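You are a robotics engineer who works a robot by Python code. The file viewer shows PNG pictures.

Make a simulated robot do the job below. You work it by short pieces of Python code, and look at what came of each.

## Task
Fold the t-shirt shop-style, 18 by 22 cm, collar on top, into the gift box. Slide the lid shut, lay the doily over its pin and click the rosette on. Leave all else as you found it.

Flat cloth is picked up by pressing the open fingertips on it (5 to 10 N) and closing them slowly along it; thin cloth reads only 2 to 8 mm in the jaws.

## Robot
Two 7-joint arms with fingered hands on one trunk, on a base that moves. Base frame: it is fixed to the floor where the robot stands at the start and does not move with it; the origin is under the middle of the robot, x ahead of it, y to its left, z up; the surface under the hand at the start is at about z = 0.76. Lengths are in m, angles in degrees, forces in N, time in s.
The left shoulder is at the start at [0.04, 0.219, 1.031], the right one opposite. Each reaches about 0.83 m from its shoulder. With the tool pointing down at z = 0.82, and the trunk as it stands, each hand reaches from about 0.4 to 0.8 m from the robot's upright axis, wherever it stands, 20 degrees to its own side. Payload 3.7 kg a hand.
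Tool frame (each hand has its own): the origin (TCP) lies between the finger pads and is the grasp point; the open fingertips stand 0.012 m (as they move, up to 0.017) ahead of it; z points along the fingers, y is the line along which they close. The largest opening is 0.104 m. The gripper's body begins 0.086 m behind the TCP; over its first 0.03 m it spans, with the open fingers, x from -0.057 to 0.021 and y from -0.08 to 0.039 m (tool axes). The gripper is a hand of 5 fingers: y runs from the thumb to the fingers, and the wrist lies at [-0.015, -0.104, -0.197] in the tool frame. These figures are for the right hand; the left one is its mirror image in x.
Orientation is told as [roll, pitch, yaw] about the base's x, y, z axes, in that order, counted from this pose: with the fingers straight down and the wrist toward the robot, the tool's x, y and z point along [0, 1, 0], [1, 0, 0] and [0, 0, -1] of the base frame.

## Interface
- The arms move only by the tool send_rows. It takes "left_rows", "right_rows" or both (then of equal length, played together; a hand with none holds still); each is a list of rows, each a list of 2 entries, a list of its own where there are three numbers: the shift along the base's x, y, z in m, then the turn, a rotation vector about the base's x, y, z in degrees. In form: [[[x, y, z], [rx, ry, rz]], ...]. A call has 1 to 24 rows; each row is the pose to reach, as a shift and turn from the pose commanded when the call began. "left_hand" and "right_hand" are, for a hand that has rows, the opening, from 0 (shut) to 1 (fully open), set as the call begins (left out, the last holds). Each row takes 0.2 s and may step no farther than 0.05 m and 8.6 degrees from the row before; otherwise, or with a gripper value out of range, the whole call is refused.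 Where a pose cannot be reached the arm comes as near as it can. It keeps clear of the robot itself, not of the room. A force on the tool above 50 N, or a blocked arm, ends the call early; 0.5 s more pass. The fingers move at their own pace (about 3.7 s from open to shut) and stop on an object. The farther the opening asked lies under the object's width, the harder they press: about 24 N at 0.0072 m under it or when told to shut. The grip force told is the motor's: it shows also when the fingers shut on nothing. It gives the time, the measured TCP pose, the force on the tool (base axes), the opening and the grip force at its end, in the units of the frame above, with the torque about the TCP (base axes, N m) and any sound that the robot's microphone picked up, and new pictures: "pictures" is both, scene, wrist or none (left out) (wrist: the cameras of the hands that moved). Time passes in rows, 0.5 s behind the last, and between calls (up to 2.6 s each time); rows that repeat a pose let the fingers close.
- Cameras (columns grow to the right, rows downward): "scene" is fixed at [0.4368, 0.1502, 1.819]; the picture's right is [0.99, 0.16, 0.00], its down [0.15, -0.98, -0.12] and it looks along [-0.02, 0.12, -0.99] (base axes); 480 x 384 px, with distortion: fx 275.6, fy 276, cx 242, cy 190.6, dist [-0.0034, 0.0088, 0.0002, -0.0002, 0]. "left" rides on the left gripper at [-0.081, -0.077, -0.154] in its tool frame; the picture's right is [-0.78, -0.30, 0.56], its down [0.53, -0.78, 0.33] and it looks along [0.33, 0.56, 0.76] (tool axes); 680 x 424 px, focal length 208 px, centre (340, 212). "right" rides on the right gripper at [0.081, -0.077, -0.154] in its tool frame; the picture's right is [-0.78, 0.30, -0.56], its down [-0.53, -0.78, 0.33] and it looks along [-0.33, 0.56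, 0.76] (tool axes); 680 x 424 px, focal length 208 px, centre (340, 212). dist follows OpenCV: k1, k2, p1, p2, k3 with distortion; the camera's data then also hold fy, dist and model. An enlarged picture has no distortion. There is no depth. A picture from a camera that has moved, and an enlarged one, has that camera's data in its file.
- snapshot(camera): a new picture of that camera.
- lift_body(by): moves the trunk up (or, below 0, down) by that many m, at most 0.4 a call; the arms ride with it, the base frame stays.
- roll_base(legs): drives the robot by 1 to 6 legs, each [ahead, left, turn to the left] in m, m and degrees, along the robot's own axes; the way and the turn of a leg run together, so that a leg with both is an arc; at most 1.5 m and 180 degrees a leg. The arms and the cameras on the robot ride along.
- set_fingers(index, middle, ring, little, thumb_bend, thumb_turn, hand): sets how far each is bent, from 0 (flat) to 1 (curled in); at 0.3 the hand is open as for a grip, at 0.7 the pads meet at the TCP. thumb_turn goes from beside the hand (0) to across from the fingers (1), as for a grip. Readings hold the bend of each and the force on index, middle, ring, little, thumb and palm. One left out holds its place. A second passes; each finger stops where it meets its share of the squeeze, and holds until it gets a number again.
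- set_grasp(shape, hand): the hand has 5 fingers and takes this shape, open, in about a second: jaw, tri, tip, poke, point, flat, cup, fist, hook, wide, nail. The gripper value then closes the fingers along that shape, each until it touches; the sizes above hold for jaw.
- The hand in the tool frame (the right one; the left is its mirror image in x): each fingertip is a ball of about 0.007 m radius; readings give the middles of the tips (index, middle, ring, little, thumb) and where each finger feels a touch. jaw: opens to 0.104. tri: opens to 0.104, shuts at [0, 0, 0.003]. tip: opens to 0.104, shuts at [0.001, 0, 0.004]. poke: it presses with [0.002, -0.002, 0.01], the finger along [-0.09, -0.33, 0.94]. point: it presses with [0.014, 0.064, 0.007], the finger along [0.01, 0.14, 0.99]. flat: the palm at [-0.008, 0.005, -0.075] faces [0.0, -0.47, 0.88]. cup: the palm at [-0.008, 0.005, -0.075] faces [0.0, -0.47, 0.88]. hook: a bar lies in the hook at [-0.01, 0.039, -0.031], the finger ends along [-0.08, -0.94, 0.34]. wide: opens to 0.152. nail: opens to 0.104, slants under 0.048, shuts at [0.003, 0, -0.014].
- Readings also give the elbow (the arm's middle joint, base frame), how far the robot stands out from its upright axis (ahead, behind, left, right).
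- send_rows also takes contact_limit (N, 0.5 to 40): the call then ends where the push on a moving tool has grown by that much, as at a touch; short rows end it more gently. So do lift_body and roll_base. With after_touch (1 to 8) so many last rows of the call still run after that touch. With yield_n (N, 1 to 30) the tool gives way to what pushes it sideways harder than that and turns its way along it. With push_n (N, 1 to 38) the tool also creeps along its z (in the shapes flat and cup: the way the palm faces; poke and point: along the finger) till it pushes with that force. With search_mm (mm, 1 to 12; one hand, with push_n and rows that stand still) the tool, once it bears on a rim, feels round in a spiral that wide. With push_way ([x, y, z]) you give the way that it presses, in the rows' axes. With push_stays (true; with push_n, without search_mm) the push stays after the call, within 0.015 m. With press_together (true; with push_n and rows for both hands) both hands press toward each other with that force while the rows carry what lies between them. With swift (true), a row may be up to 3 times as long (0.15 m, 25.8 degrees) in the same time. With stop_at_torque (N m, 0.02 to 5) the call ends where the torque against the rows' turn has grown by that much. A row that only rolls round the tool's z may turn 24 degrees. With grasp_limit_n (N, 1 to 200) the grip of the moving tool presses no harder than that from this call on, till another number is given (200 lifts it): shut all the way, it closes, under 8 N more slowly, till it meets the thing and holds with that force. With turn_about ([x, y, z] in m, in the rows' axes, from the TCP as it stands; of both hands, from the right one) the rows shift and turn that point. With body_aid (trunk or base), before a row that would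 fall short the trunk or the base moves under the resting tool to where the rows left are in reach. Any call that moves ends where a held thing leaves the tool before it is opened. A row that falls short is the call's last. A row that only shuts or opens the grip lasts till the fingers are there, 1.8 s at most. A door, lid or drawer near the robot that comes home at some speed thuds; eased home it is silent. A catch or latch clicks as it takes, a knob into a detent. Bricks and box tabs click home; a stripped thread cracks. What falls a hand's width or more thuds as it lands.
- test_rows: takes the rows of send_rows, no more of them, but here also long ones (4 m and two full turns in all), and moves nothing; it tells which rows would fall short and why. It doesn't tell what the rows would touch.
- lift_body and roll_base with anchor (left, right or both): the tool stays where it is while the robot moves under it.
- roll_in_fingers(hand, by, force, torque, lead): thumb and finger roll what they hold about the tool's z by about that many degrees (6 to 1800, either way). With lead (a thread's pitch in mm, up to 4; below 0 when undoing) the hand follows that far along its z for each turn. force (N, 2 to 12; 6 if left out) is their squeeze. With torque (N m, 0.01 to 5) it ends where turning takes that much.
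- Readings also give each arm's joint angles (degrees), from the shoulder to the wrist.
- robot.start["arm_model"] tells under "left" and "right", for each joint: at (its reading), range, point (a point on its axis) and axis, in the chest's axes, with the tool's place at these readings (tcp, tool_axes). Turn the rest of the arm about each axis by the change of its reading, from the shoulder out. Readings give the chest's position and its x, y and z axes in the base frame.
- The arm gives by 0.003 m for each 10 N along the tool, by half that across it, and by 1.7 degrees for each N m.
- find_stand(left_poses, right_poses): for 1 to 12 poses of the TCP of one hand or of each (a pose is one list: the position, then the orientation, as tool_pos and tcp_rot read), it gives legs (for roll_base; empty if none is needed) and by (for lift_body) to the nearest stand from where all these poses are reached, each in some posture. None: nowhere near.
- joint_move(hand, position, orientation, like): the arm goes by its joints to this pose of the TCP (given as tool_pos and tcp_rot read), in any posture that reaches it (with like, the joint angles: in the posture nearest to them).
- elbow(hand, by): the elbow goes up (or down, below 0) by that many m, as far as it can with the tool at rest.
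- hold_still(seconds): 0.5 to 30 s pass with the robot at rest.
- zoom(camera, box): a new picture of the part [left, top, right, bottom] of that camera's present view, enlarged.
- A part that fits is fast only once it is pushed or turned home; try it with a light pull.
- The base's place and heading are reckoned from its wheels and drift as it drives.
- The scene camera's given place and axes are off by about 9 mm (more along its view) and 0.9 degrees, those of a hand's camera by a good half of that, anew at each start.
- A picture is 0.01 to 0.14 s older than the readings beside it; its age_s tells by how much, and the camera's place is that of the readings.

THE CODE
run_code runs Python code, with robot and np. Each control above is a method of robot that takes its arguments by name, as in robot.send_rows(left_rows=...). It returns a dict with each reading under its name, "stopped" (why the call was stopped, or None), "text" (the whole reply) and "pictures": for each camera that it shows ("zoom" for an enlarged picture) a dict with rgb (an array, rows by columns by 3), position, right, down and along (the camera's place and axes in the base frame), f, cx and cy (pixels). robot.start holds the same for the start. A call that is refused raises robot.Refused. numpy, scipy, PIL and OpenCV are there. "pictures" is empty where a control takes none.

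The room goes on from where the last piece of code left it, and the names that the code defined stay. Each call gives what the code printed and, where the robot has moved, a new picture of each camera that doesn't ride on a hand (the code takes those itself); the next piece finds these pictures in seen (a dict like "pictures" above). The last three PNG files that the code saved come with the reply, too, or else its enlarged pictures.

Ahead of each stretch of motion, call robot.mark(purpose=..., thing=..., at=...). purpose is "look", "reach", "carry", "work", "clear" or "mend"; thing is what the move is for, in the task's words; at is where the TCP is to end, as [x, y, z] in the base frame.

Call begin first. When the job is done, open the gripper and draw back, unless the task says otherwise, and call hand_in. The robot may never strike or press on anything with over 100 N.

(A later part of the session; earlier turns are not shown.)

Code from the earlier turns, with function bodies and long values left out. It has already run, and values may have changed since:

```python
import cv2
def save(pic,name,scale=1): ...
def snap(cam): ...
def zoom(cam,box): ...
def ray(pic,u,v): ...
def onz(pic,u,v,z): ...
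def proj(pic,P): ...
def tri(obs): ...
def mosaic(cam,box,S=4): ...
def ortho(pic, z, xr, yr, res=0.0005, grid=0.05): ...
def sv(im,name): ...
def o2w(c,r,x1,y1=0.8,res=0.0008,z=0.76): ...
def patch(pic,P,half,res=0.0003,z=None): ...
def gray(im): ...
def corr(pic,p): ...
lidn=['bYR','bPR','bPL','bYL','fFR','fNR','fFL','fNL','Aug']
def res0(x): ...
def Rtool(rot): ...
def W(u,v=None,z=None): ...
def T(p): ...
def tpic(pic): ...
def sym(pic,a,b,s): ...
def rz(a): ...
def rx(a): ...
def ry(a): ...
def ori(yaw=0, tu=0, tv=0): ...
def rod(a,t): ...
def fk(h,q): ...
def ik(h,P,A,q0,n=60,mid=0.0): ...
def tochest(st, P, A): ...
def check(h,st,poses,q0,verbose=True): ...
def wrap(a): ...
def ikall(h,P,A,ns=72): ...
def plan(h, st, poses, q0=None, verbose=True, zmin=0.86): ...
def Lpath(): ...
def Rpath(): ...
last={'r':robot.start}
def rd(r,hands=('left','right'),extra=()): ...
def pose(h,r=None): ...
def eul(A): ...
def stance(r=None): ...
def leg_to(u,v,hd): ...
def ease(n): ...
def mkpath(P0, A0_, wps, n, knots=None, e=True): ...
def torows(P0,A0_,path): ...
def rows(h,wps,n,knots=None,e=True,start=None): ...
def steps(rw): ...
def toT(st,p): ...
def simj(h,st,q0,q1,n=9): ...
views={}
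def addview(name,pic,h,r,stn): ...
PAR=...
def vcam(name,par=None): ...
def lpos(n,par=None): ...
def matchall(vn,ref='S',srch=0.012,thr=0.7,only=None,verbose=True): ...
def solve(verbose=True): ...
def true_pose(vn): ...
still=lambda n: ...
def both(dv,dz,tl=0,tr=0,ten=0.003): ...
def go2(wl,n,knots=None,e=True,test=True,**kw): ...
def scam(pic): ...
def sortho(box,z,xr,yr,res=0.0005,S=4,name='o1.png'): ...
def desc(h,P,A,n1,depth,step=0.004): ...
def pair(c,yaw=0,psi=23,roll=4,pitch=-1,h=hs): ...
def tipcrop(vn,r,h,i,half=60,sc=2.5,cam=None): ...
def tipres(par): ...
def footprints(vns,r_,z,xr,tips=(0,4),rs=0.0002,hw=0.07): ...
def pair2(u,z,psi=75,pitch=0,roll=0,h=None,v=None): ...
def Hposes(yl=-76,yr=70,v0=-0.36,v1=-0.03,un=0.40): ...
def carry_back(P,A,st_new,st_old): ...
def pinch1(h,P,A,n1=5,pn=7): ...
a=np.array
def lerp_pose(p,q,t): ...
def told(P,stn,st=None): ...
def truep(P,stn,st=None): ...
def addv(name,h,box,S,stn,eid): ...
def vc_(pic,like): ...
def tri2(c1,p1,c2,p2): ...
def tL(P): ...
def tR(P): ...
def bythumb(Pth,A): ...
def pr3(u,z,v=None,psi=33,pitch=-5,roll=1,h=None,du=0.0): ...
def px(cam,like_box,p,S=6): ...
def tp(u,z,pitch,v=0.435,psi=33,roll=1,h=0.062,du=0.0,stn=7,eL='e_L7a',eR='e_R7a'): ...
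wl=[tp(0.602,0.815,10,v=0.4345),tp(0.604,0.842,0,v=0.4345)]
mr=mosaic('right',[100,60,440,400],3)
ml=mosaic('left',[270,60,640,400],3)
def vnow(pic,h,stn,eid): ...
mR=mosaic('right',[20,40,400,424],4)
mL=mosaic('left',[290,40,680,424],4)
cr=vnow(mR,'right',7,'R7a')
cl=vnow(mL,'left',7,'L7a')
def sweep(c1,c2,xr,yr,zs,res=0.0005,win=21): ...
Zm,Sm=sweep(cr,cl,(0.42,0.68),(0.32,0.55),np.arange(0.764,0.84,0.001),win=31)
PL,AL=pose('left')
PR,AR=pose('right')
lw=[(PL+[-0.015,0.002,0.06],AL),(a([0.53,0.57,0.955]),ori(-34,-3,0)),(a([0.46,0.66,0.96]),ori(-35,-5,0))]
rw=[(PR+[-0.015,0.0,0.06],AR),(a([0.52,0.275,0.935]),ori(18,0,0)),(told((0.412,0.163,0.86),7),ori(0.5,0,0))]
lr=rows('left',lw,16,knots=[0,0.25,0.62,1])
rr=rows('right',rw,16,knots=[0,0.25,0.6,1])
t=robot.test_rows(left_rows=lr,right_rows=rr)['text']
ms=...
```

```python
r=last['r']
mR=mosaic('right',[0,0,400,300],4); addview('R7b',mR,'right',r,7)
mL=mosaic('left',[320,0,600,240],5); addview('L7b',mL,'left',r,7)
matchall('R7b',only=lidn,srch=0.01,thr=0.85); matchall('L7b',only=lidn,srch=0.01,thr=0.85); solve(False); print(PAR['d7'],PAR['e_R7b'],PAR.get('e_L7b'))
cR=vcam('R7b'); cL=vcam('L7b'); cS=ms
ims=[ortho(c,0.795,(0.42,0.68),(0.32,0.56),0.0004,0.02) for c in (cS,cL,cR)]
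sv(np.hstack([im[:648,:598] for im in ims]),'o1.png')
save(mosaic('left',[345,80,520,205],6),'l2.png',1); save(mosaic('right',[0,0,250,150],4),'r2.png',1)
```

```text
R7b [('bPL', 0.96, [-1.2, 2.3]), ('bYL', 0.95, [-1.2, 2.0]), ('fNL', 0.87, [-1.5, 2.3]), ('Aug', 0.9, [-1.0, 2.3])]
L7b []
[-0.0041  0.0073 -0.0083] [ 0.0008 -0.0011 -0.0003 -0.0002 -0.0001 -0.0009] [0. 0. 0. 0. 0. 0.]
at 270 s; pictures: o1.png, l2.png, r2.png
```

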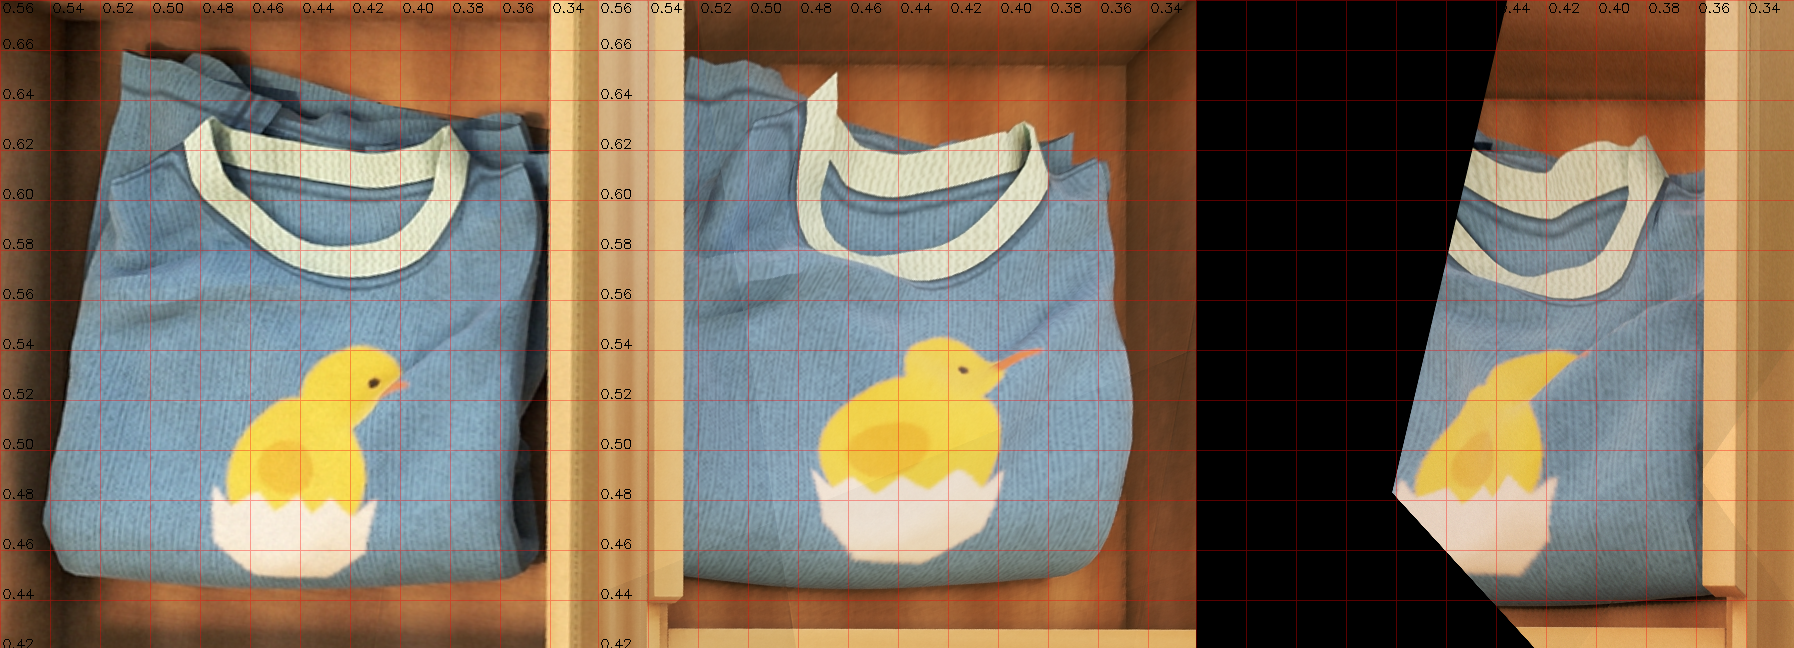

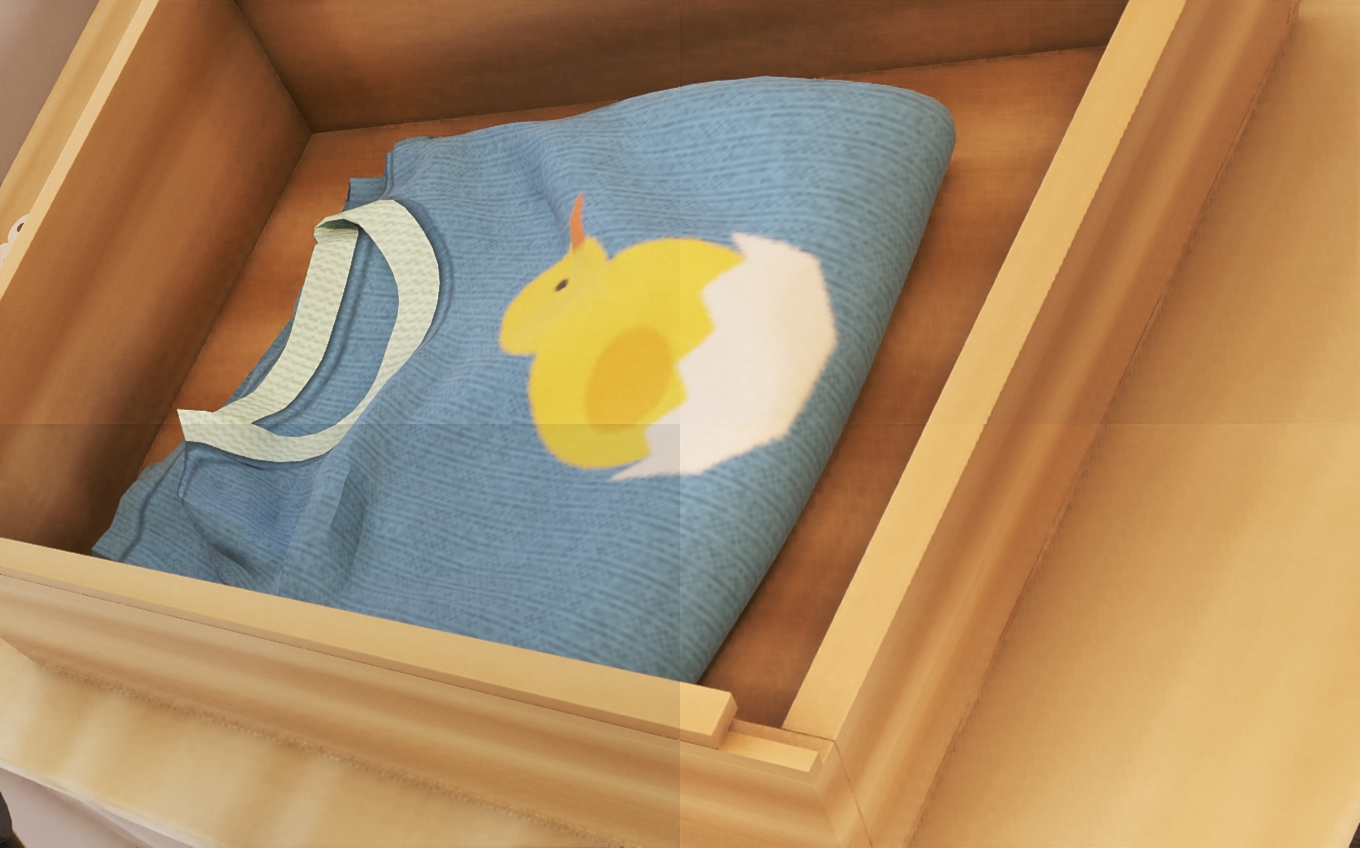

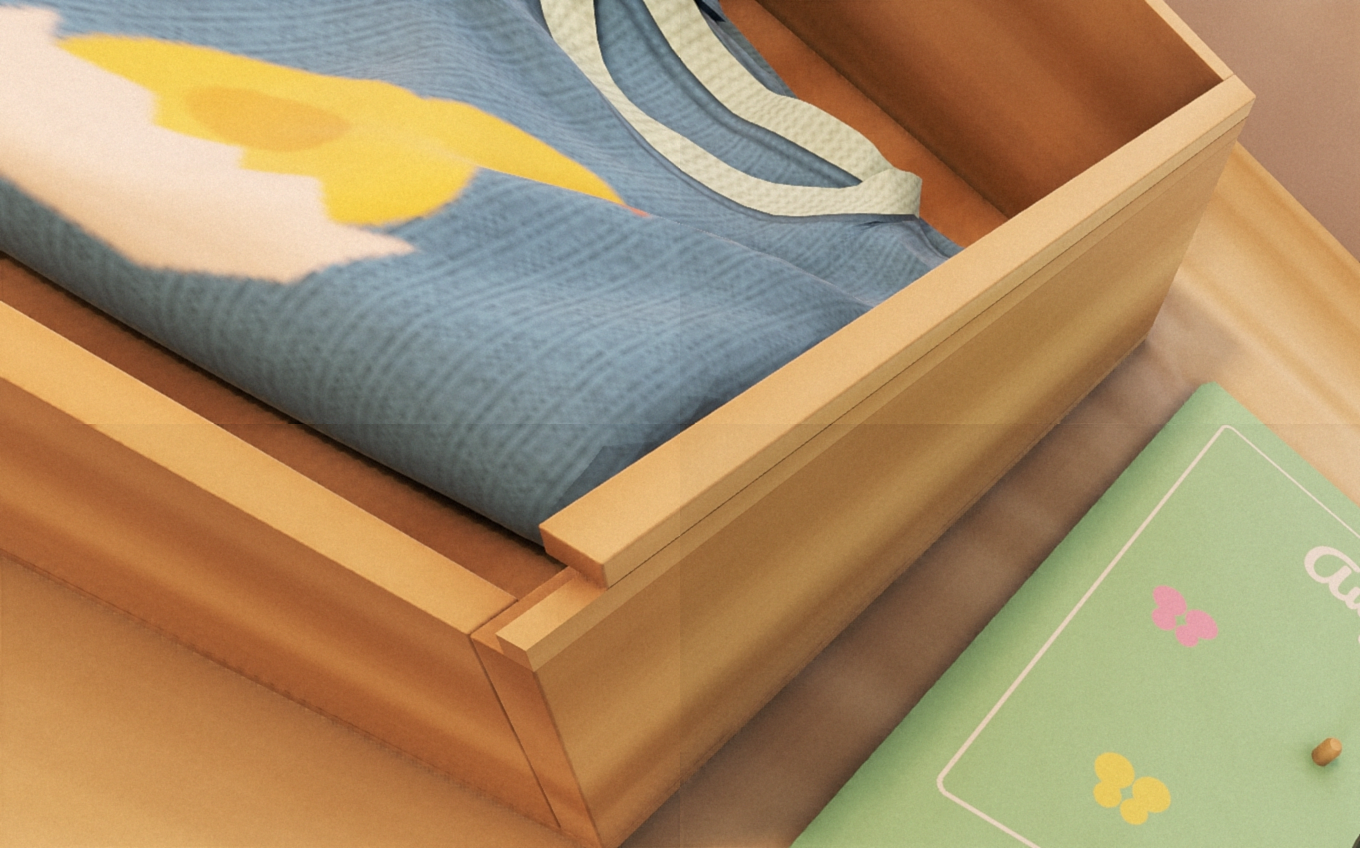

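```python
ims=[ortho(c,0.785,(0.42,0.68),(0.31,0.56),0.0004,0.02) for c in (cl,cr,cS)]
sv(np.hstack([im[:648,:623] for im in ims]),'o1.png')
print(cl['position'],cr['position'],cS['position'])
def mask_of(im):
    f=im.astype(int); return ((f[...,2]>f[...,0]+4)).astype(np.uint8)
def orthoraw(c,z,xr,yr,res):
    xs=np.arange(xr[1],xr[0],-res); ys=np.arange(yr[1],yr[0],-res); X,Y=np.meshgrid(xs,ys,indexing='ij')
    D=np.stack([X,Y,np.full_like(X,z)],-1)-c['position']; zz=D@c['along']
    return cv2.remap(c['rgb'],(c['f']*(D@c['right'])/zz+c['cx']).astype(np.float32),(c['f']*(D@c['down'])/zz+c['cy']).astype(np.float32),cv2.INTER_LINEAR)
```

```text
[0.501  0.4773 0.9971] [0.5013 0.396  0.9942] [0.4625 0.0115 1.8426]
at 270 s; pictures: o1.png
```

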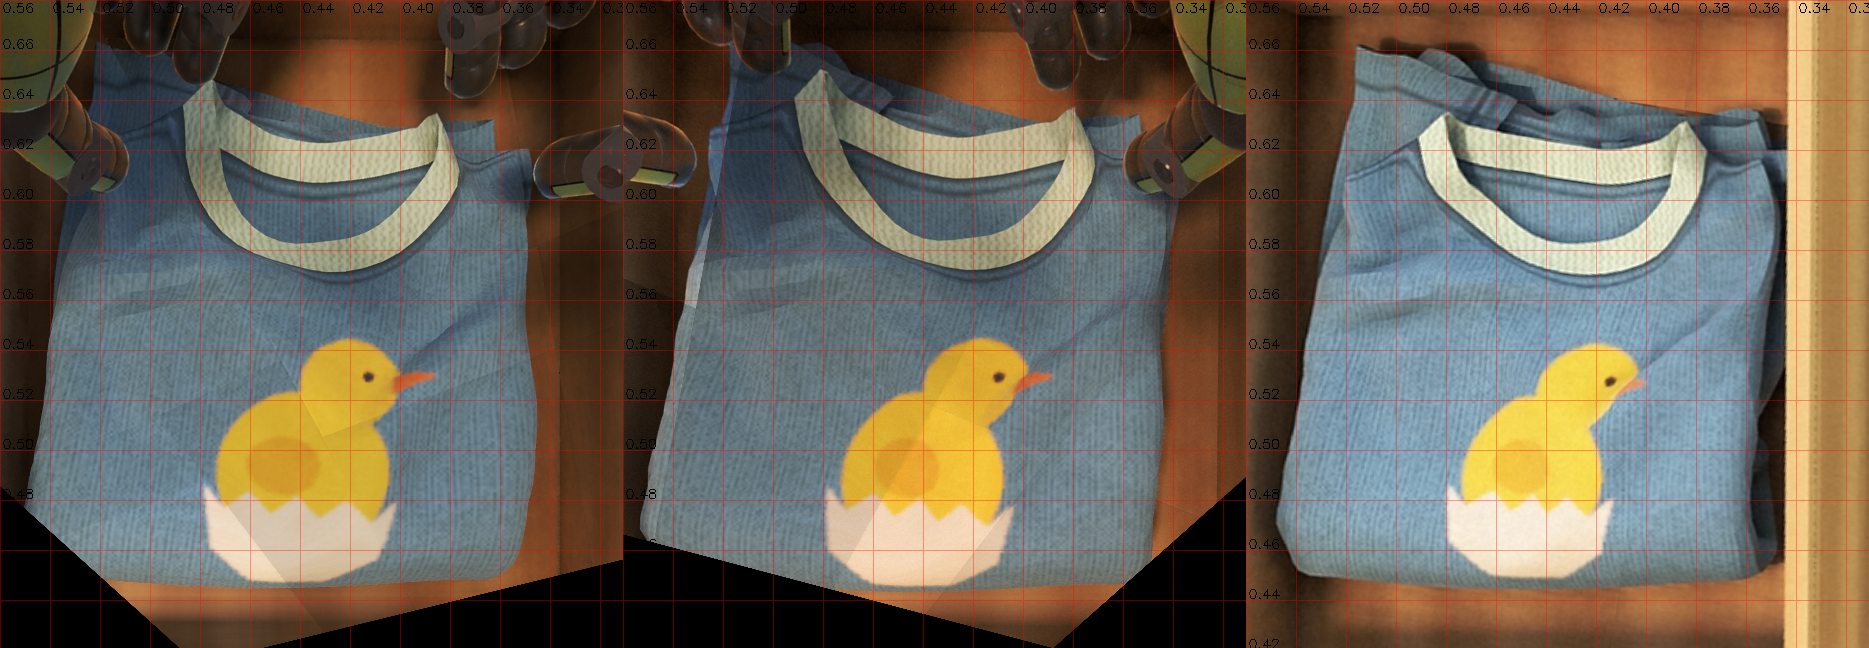

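```python
print(list(views.keys()))
mR=mosaic('right',[180,80,400,310],6); cRn=vnow(mR,'right',7,'R7b'); save(mosaic('right',[180,200,340,310],6),'r2.png',1)
for z in (0.779,):
    ims=[ortho(c,z,(0.39,0.44),(0.03,0.30),0.0002,0.01) for c in (cRn,vcam('L6b'),vcam('R6b'),vcam('L7a'),vcam('S'))]
    sv(np.vstack([im[:248,:1348] for im in ims]),'o1.png')
```

```text
['S', 'L0', 'R0', 'L1', 'R1', 'L2', 'R2', 'L3', 'R3', 'R4', 'L4', 'L6', 'R6', 'R7', 'L7', 'L8', 'R8', 'S8', 'L9', 'R9', 'R4a', 'R4b', 'R4c', 'R5a', 'L5a', 'R6a', 'L6a', 'R6b', 'L6b', 'R7a', 'L7a', 'R7b', 'L7b']
at 270 s; pictures: r2.png, o1.png
```

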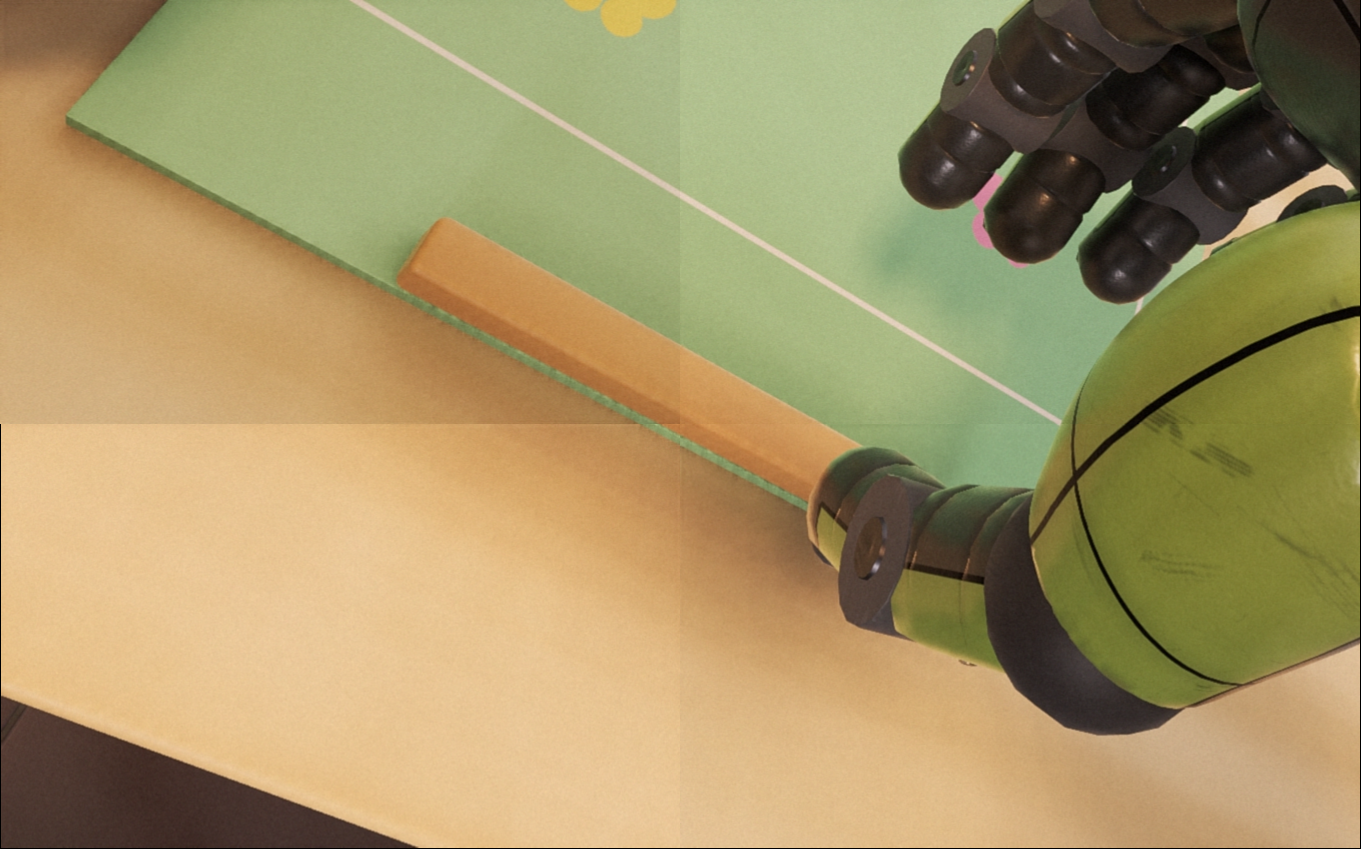

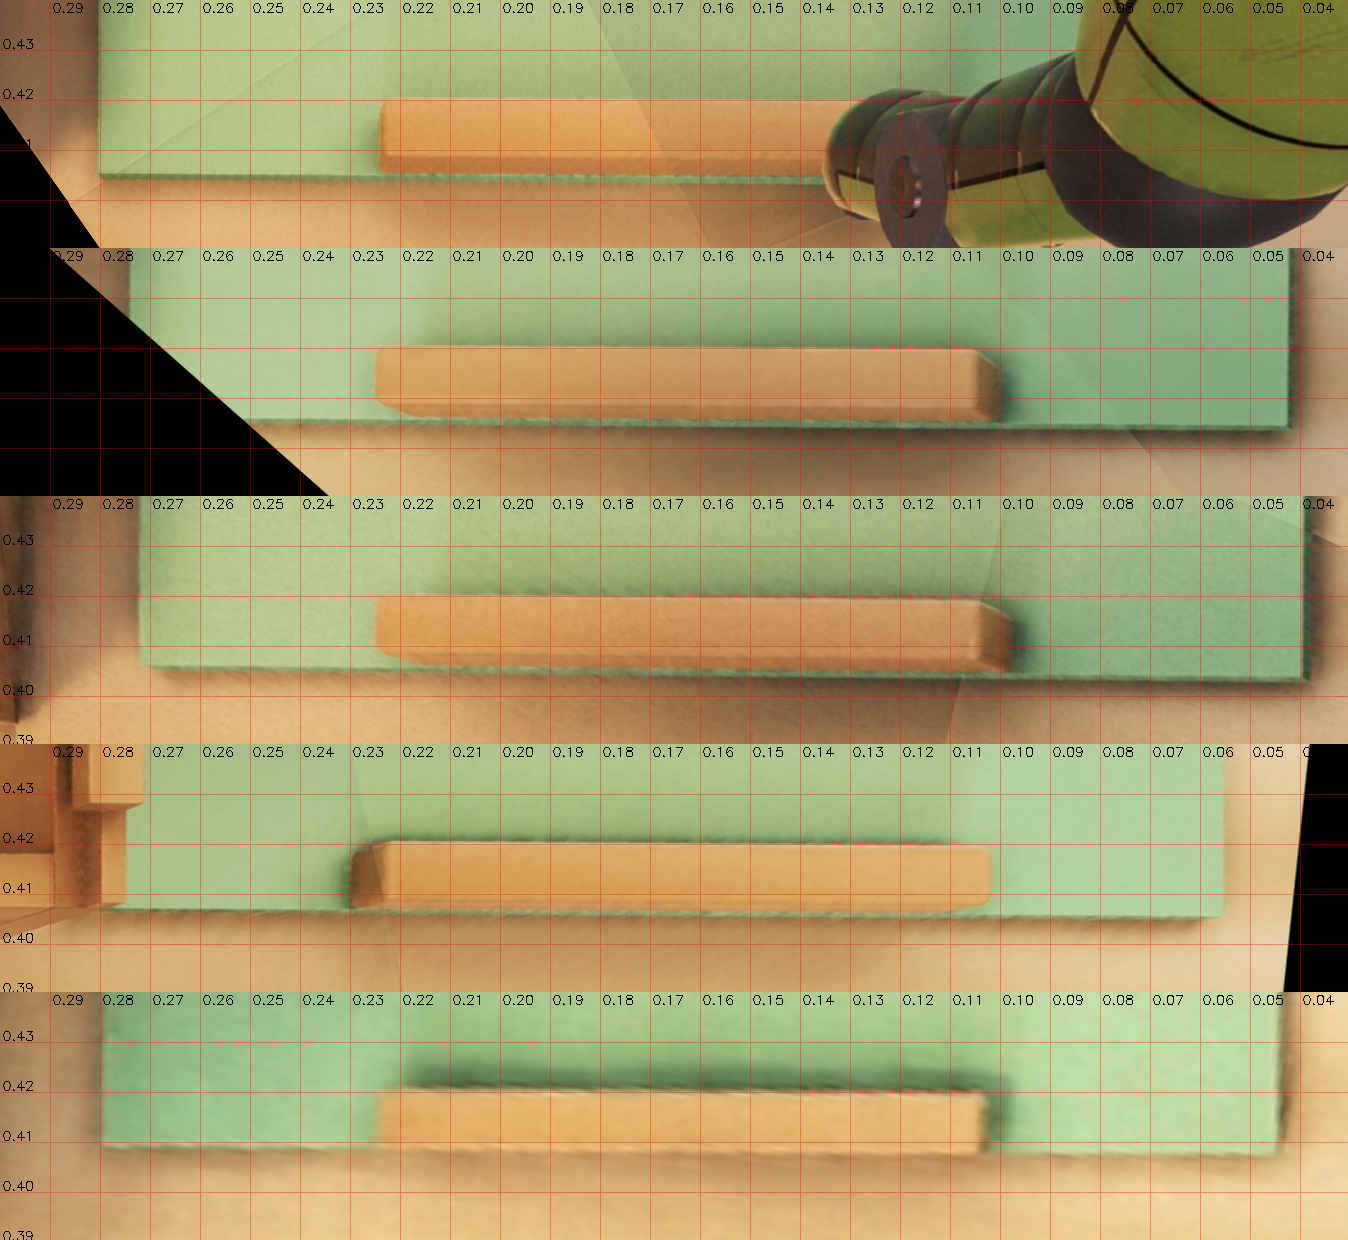

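```python
Pt,At=true_pose('R7b'); P0,A_0=pose('right'); print(Pt,P0)
def via(Ptrue,Atrue,vn='R7b'):
    Pt,At=true_pose(vn); P0,A_0=views[vn]['pose']; Rr=A_0@At.T
    return P0+Rr@(np.array(Ptrue)-Pt),Rr@Atrue
G=via((0.4145,0.168,0.788),ori(-0.4,-7,0))
r=rd(robot.send_rows(right_rows=rows('right',[G],6),right_hand=0.30),('right',),extra=('fingertips',))
r=rd(robot.send_rows(right_rows=[[[0,0,-0.002*(i+1)],[0,0,0]] for i in range(9)],contact_limit=2),('right',),extra=('fingertips',))
save(mosaic('right',[250,190,400,320],6),'r2.png',1)
```

```text
[0.4132 0.1616 0.8599] [0.4188 0.1587 0.8602]
t 271.3 stopped None
  right uvz [0.4201 0.1655 0.7889] rot [0.1, -6.8, 17.2] F [ 0.4 -0.4  0.1] M [0.02 0.01 0.04] w 0.0301 g 0.0 ff [0.0, 0.0, 0.0, 0.1, 0.1, 0.1]
     q [33.1, 74.3, -60.1, 134.9, 20.3, -62.9, 72.6] el [ 0.13  -0.09   1.024]
     fingertips [[0.0061, 0.0217, 0.0042], [-0.0113, 0.0233, 0.0042], [-0.0284, 0.0229, 0.0007], [-0.0434, 0.0256, -0.0123], [-0.0011, -0.0227, 0.0035]]
  > right joints allow a turn about the tool's z of: [90.0, -240.0]
t 272.7 stopped stopped in row 5 (right hand): the force on the tool changed by as much as was asked; the commanded pose now lies on the row's line, as far along as the tool got
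  right uvz [0.4192 0.1659 0.7829] rot [0.1, -6.7, 17.2] F [ 0.3 -0.3  0. ] M [0.02 0.03 0.04] w 0.0306 g 0.0 ff [0.1, 0.1, 0.0, 0.0, 0.2, 0.0]
     q [32.4, 74.0, -60.4, 134.4, 19.3, -62.6, 73.0] el [ 0.131 -0.089  1.021]
     fingertips [[0.0061, 0.0217, 0.0042], [-0.0113, 0.0233, 0.0042], [-0.0284, 0.0229, 0.0007], [-0.0434, 0.0256, -0.0123], [-0.0001, -0.0225, 0.0026]]
  > right joints allow a turn about the tool's z of: [100.0, -40.0]
  > stopped in row 5 (right hand): the force on the tool changed by as much as was asked; the commanded pose now lies on the row's line, as far along as the tool got
at 273 s; pictures: scene, r2.png
```

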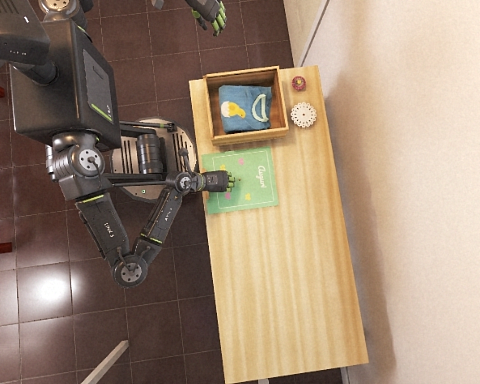

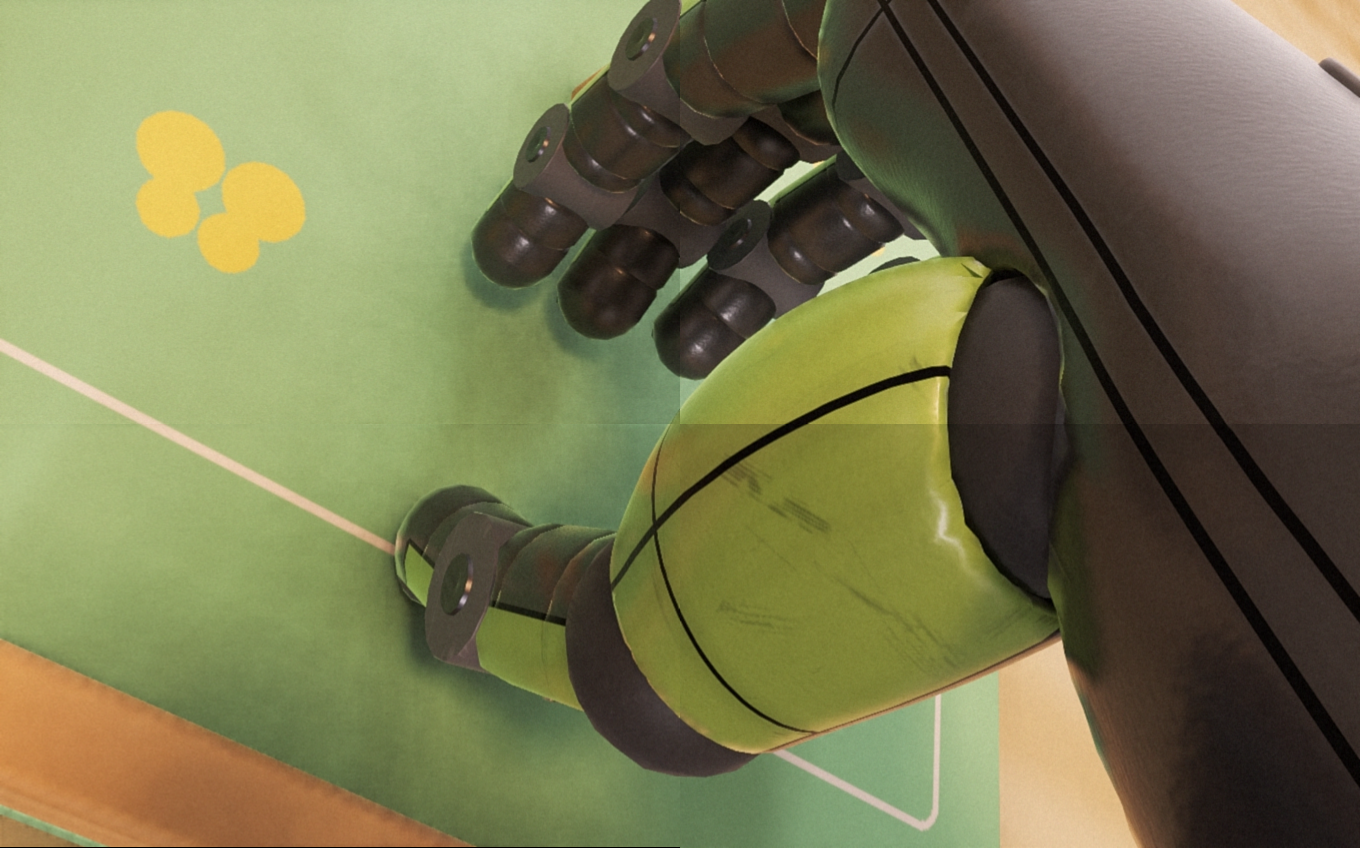

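```python
print(last['r']['text'][-600:])
ms=sortho([180,120,320,230],0.767,(0.28,0.72),(-0.02,0.36),0.0004,S=6)
save(snap('right'),'r1.png',2); save(snap('left'),'l1.png',2)
```

```text
.0225, 0.0026]]
right_joint angles: [32.4, 74.0, -60.4, 134.4, 19.3, -62.6, 73.0]
right_elbow: [0.1508, -0.047, 1.0211]
right joints allow a turn about the tool's z of: [100.0, -40.0]
trunk travel left (down, up): [-0.341, 0.13]
robot x, y, heading: [-0.1067, 0.4148, 17.8]
stands out: [0.5, 0.38, 0.58, 0.59]
chest position: [-0.1064, 0.4156, 1.1036]
chest axes: [[0.9522, 0.3056, -0.0007], [-0.3056, 0.9522, 0.0], [0.0007, 0.0002, 1.0]]
stopped in row 5 (right hand): the force on the tool changed by as much as was asked; the commanded pose now lies on the row's line, as far along as the tool got
at 273 s; pictures: o1.png, r1.png, l1.png
```

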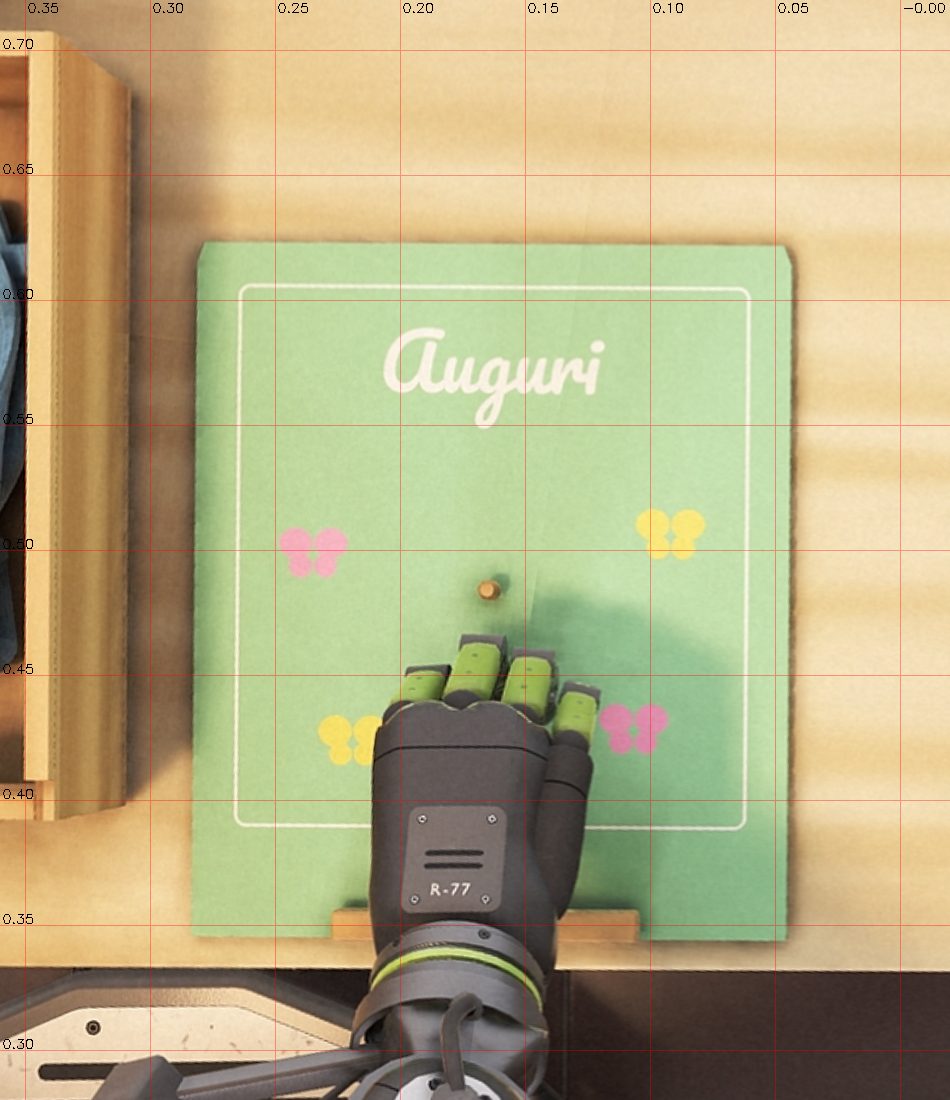

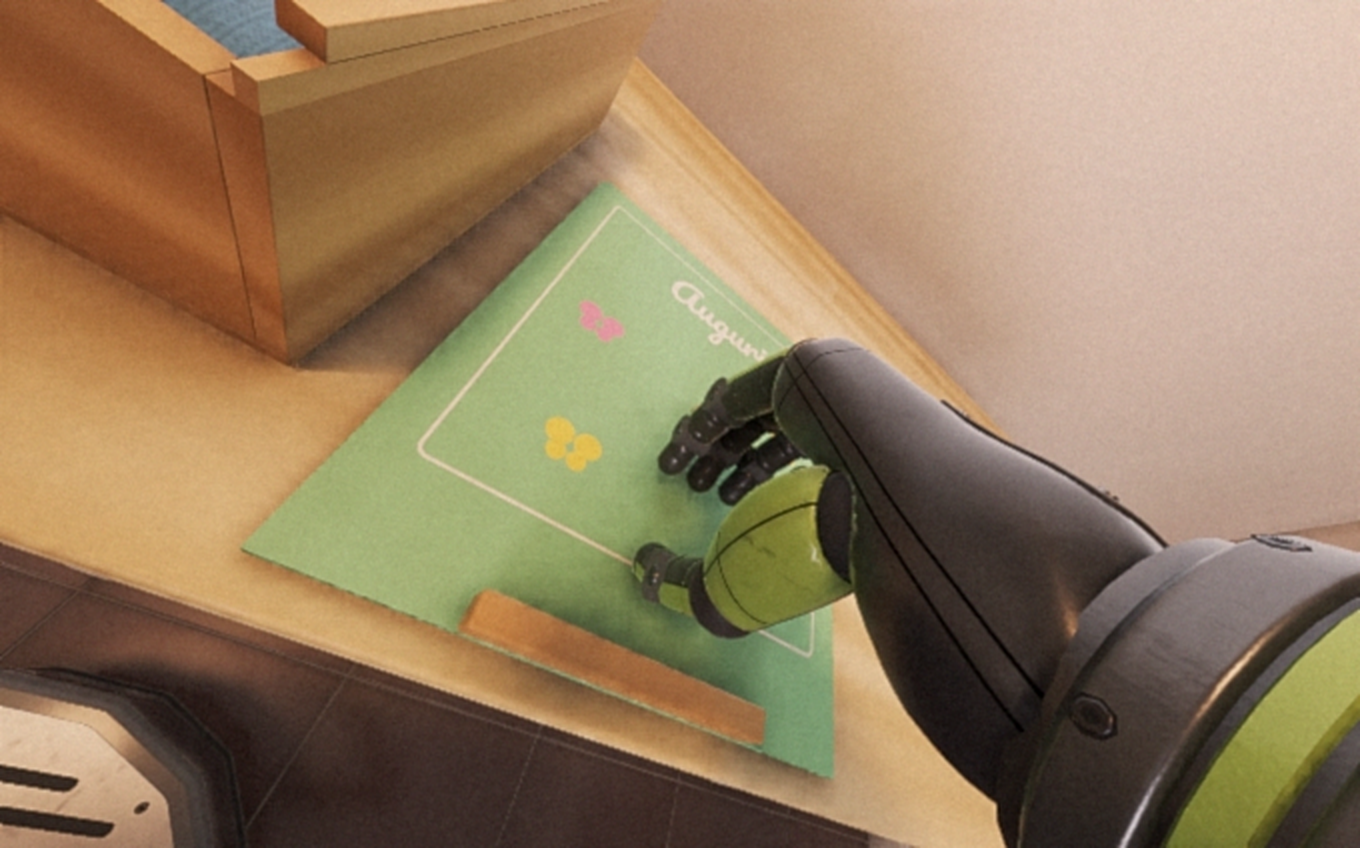

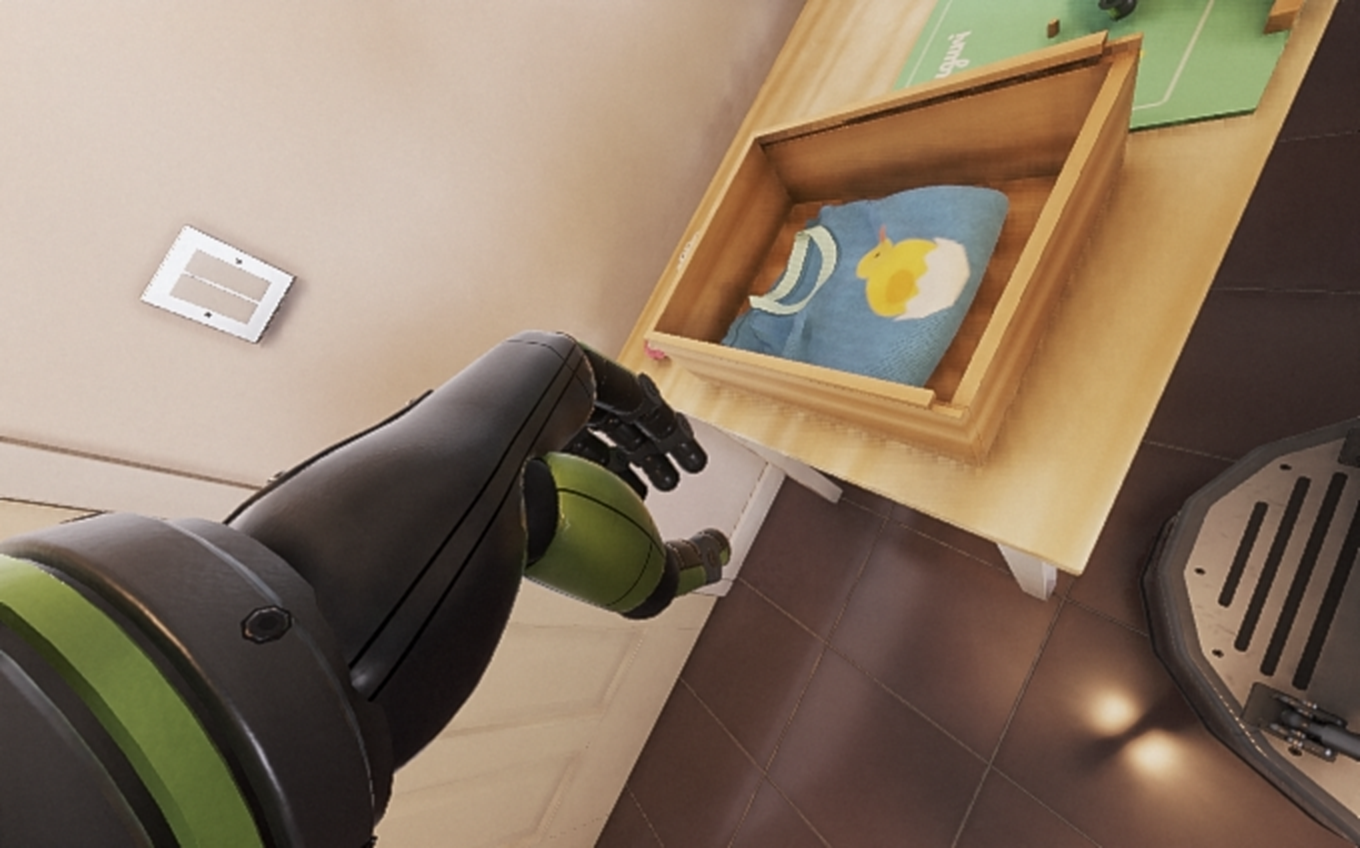

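```python
robot.mark(purpose='mend',thing='lid',at=list(W(0.351,0.168,0.781)))
r=rd(robot.send_rows(right_rows=[[[0,0,0.008],[0,0,0]],[[0,0,0.018],[0,0,0]],[[0,0,0.025],[0,0,0]]]),('right',))
st=stance(); leg=leg_to(st[0]-0.066,st[1],st[2]); print(leg)
r=rd(robot.roll_base(legs=[leg]),('right',)); print(stance())
mR=mosaic('right',[100,80,440,380],5); addview('R8a',mR,'right',r,8); PAR['d8']=PAR['d7'].copy(); PAR['e_R8a']=PAR['e_R7b'].copy()
c=vcam('R8a'); Pt,At=true_pose('R8a'); print(Pt)
im=ortho(c,0.779,(0.31,0.41),(0.03,0.30),0.0002,0.01)
for i in (0,1,2,4):
    q=Pt+At@r['right_fingertips'][i]; cv2.circle(im,(int((0.30-q[1])/0.0002),int((0.41-q[0])/0.0002)),35,(255,255,0),1)
sv(im,'o1.png'); save(mR,'r1.png',1)
```

```text
t 274.4 stopped None
  right uvz [0.4203 0.1654 0.8068] rot [0.1, -6.7, 17.3] F [ 0.  -0.3 -0.4] M [ 0.03 -0.03  0.04] w 0.0306 g 0.0 ff [0.0, 0.0, 0.0, 0.0, 0.1, 0.1]
     q [35.0, 75.4, -58.4, 136.5, 24.3, -64.5, 71.2] el [ 0.13  -0.092  1.031]
  > right joints allow a turn about the tool's z of: [50.0, -240.0]
[-0.06539798430396757, 0.0015196334128389911, -0.00643561577660634]
t 275.9 stopped None
  right uvz [0.3564 0.165  0.8075] rot [0.0, -7.0, 17.3] F [ 0.5 -0.3 -0.1] M [0.02 0.06 0.04] w 0.0306 g 0.0 ff [0.0, 0.1, 0.1, 0.0, 0.0, 0.0]
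     q [34.8, 75.5, -58.3, 136.7, 23.8, -64.5, 71.4] el [ 0.066 -0.092  1.032]
(np.float64(-0.04472493358158503), np.float64(0.428137466611044), np.float64(0.850770964168618), np.float64(1.1037))
[0.3509 0.1679 0.8072]
at 276 s; pictures: scene, o1.png
```

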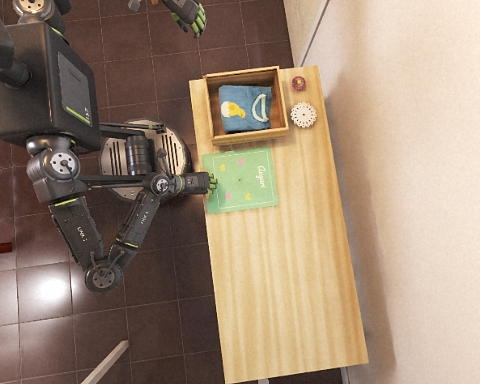

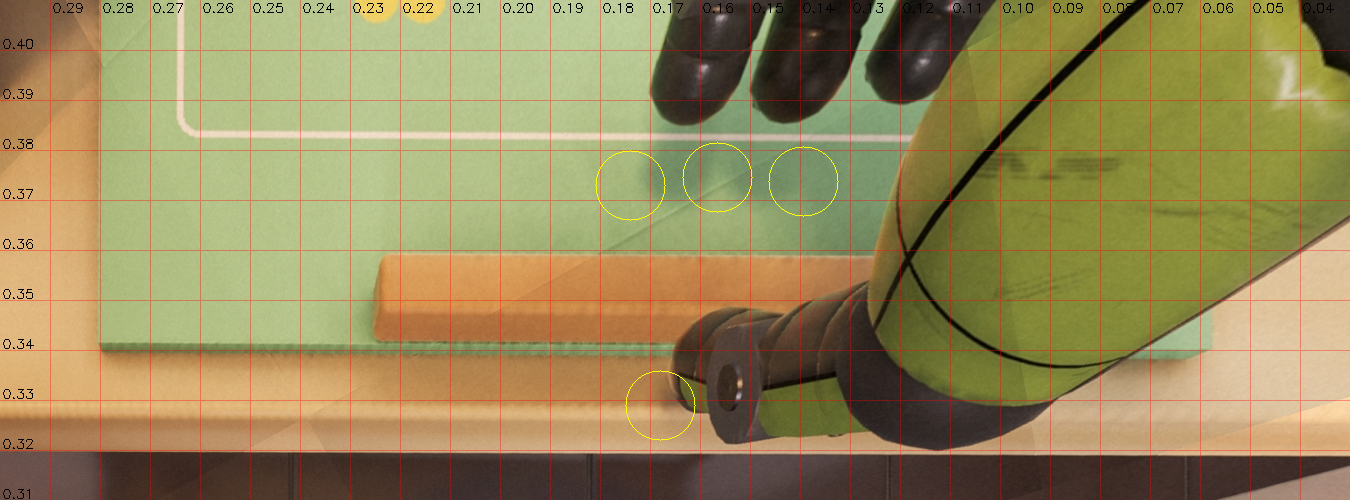

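```python
robot.mark(purpose='reach',thing='lid',at=list(W(0.357,0.165,0.780)))
dn=[[list(W(0.002*min(1,(i+1)/3),0,-0.004*(i+1))),[0,0,0]] for i in range(5)]+[[list(W(0.002,0,-0.02-0.0015*(i+1))),[0,0,0]] for i in range(5)]
r=rd(robot.send_rows(right_rows=dn,contact_limit=2),('right',),extra=('fingertips',))
save(mosaic('right',[250,190,400,320],6),'r2.png',1)
```

```text
t 278.2 stopped None
  right uvz [0.3587 0.165  0.7803] rot [0.0, -7.0, 17.3] F [ 0.2 -0.3 -0.2] M [ 0.02 -0.01  0.04] w 0.0306 g 0.1 ff [0.1, 0.0, 0.0, 0.0, 0.1, 0.0]
     q [31.7, 73.5, -59.9, 133.7, 18.7, -62.1, 72.8] el [ 0.067 -0.088  1.019]
     fingertips [[0.0061, 0.0217, 0.0042], [-0.0113, 0.0233, 0.0042], [-0.0284, 0.0229, 0.0007], [-0.0434, 0.0256, -0.0123], [-0.0001, -0.0225, 0.0026]]
  > right joints allow a turn about the tool's z of: [100.0, -40.0]
at 278 s; pictures: scene, r2.png
```

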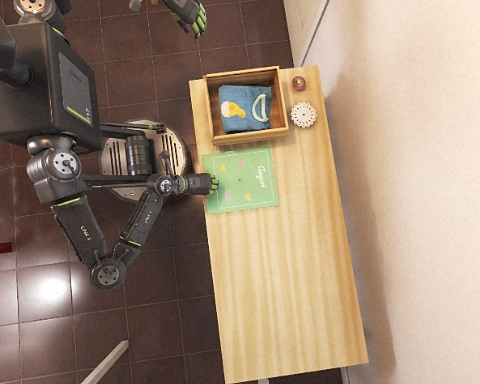

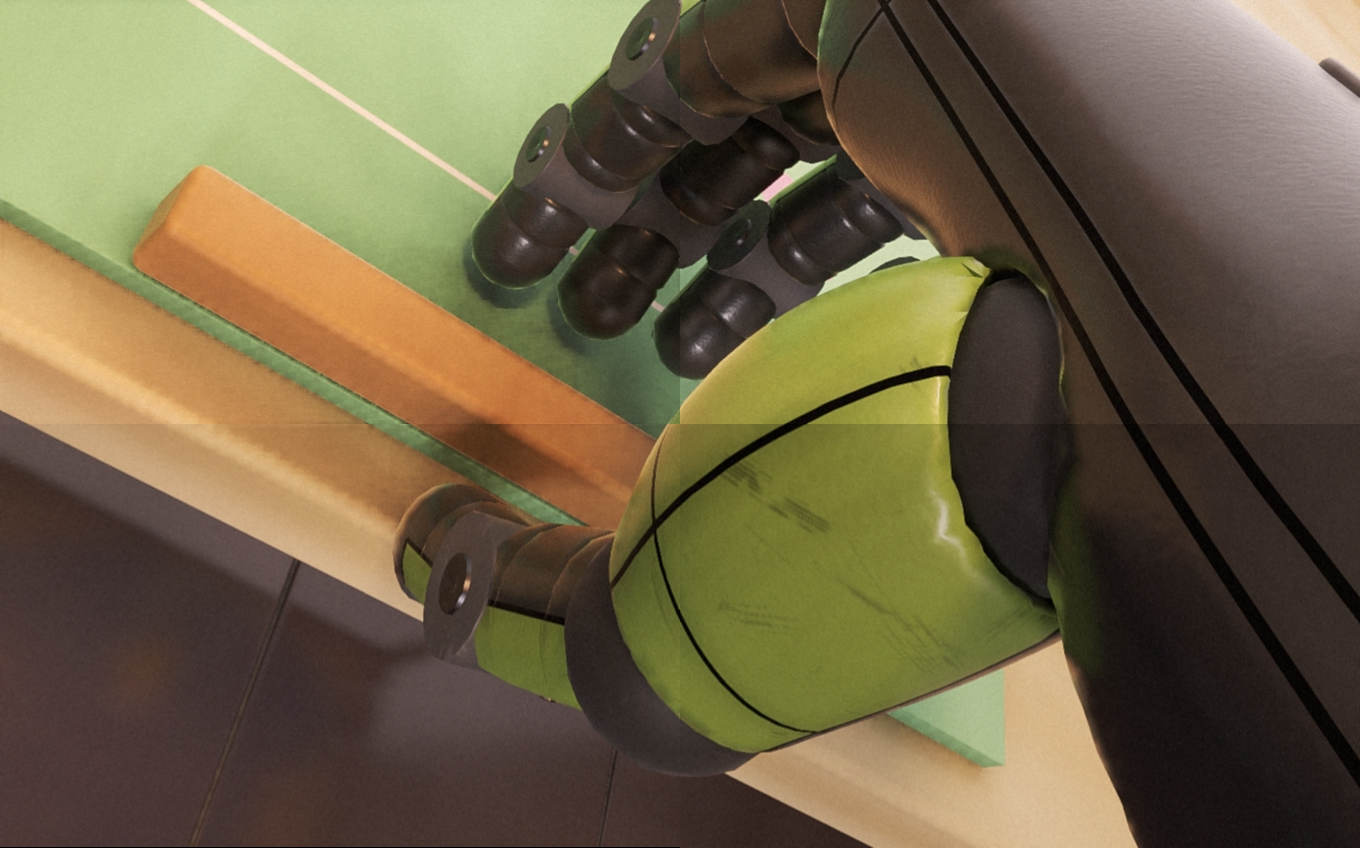

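```python
r=rd(robot.send_rows(right_rows=[[[0,0,-0.0007],[0,0,0]]]*6,right_hand=0),('right',),extra=('fingertips','mean force'))
pre=mosaic('right',[100,80,440,380],5); pre_pose=pose('right'); F0=np.array(r['right_contact_force']); M0=np.array(r['right_moment'])
robot.mark(purpose='carry',thing='lid',at=list(W(0.125,0.44,0.87)))
r=rd(robot.send_rows(right_rows=[[[0,0,z],[0,0,0]] for z in (0.003,0.008,0.014,0.02,0.025,0.028)]),('right',),extra=('fingertips',))
post=mosaic('right',[100,80,440,380],5)
save(pre,'r1.png',0.6); save(post,'r2.png',0.6); save(snap('left'),'l1.png',2)
```

```text
t 280.6 stopped None
  right uvz [0.3588 0.1647 0.7793] rot [0.0, -7.0, 17.4] F [ 0.3 -0.8 -0.1] M [0.03 0.02 0.13] w 0.0046 g 24.2 ff [12.8, 5.6, 3.8, 0.1, 22.3, 0.0]
     q [31.6, 73.6, -60.0, 133.5, 18.6, -61.8, 72.6] el [ 0.067 -0.088  1.019]
     fingertips [[0.0058, 0.007, 0.0044], [-0.0096, 0.0082, 0.0043], [-0.0275, 0.0079, -0.0006], [-0.0434, 0.0046, -0.0118], [0.0017, -0.0131, 0.0017]]
     mean force [0.64, -0.22, -0.12]
  > right joints allow a turn about the tool's z of: [100.0, -40.0]
t 282.2 stopped None
  right uvz [0.3591 0.1652 0.8068] rot [0.0, -6.8, 17.3] F [ 0.  -0.2 -1.9] M [0.07 0.13 0.06] w 0.0039 g 24.0 ff [15.3, 5.9, 4.0, 0.0, 25.3, 0.1]
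     q [34.6, 75.0, -57.7, 136.1, 24.4, -64.6, 70.6] el [ 0.067 -0.092  1.029]
     fingertips [[0.0078, 0.0079, 0.0042], [-0.0107, 0.0079, 0.0039], [-0.0283, 0.0086, 0.0002], [-0.0434, 0.0046, -0.0118], [0.0017, -0.0131, 0.0017]]
  > right joints allow a turn about the tool's z of: [50.0, -240.0]
at 282 s; pictures: scene, r1.png, r2.png, l1.png
```

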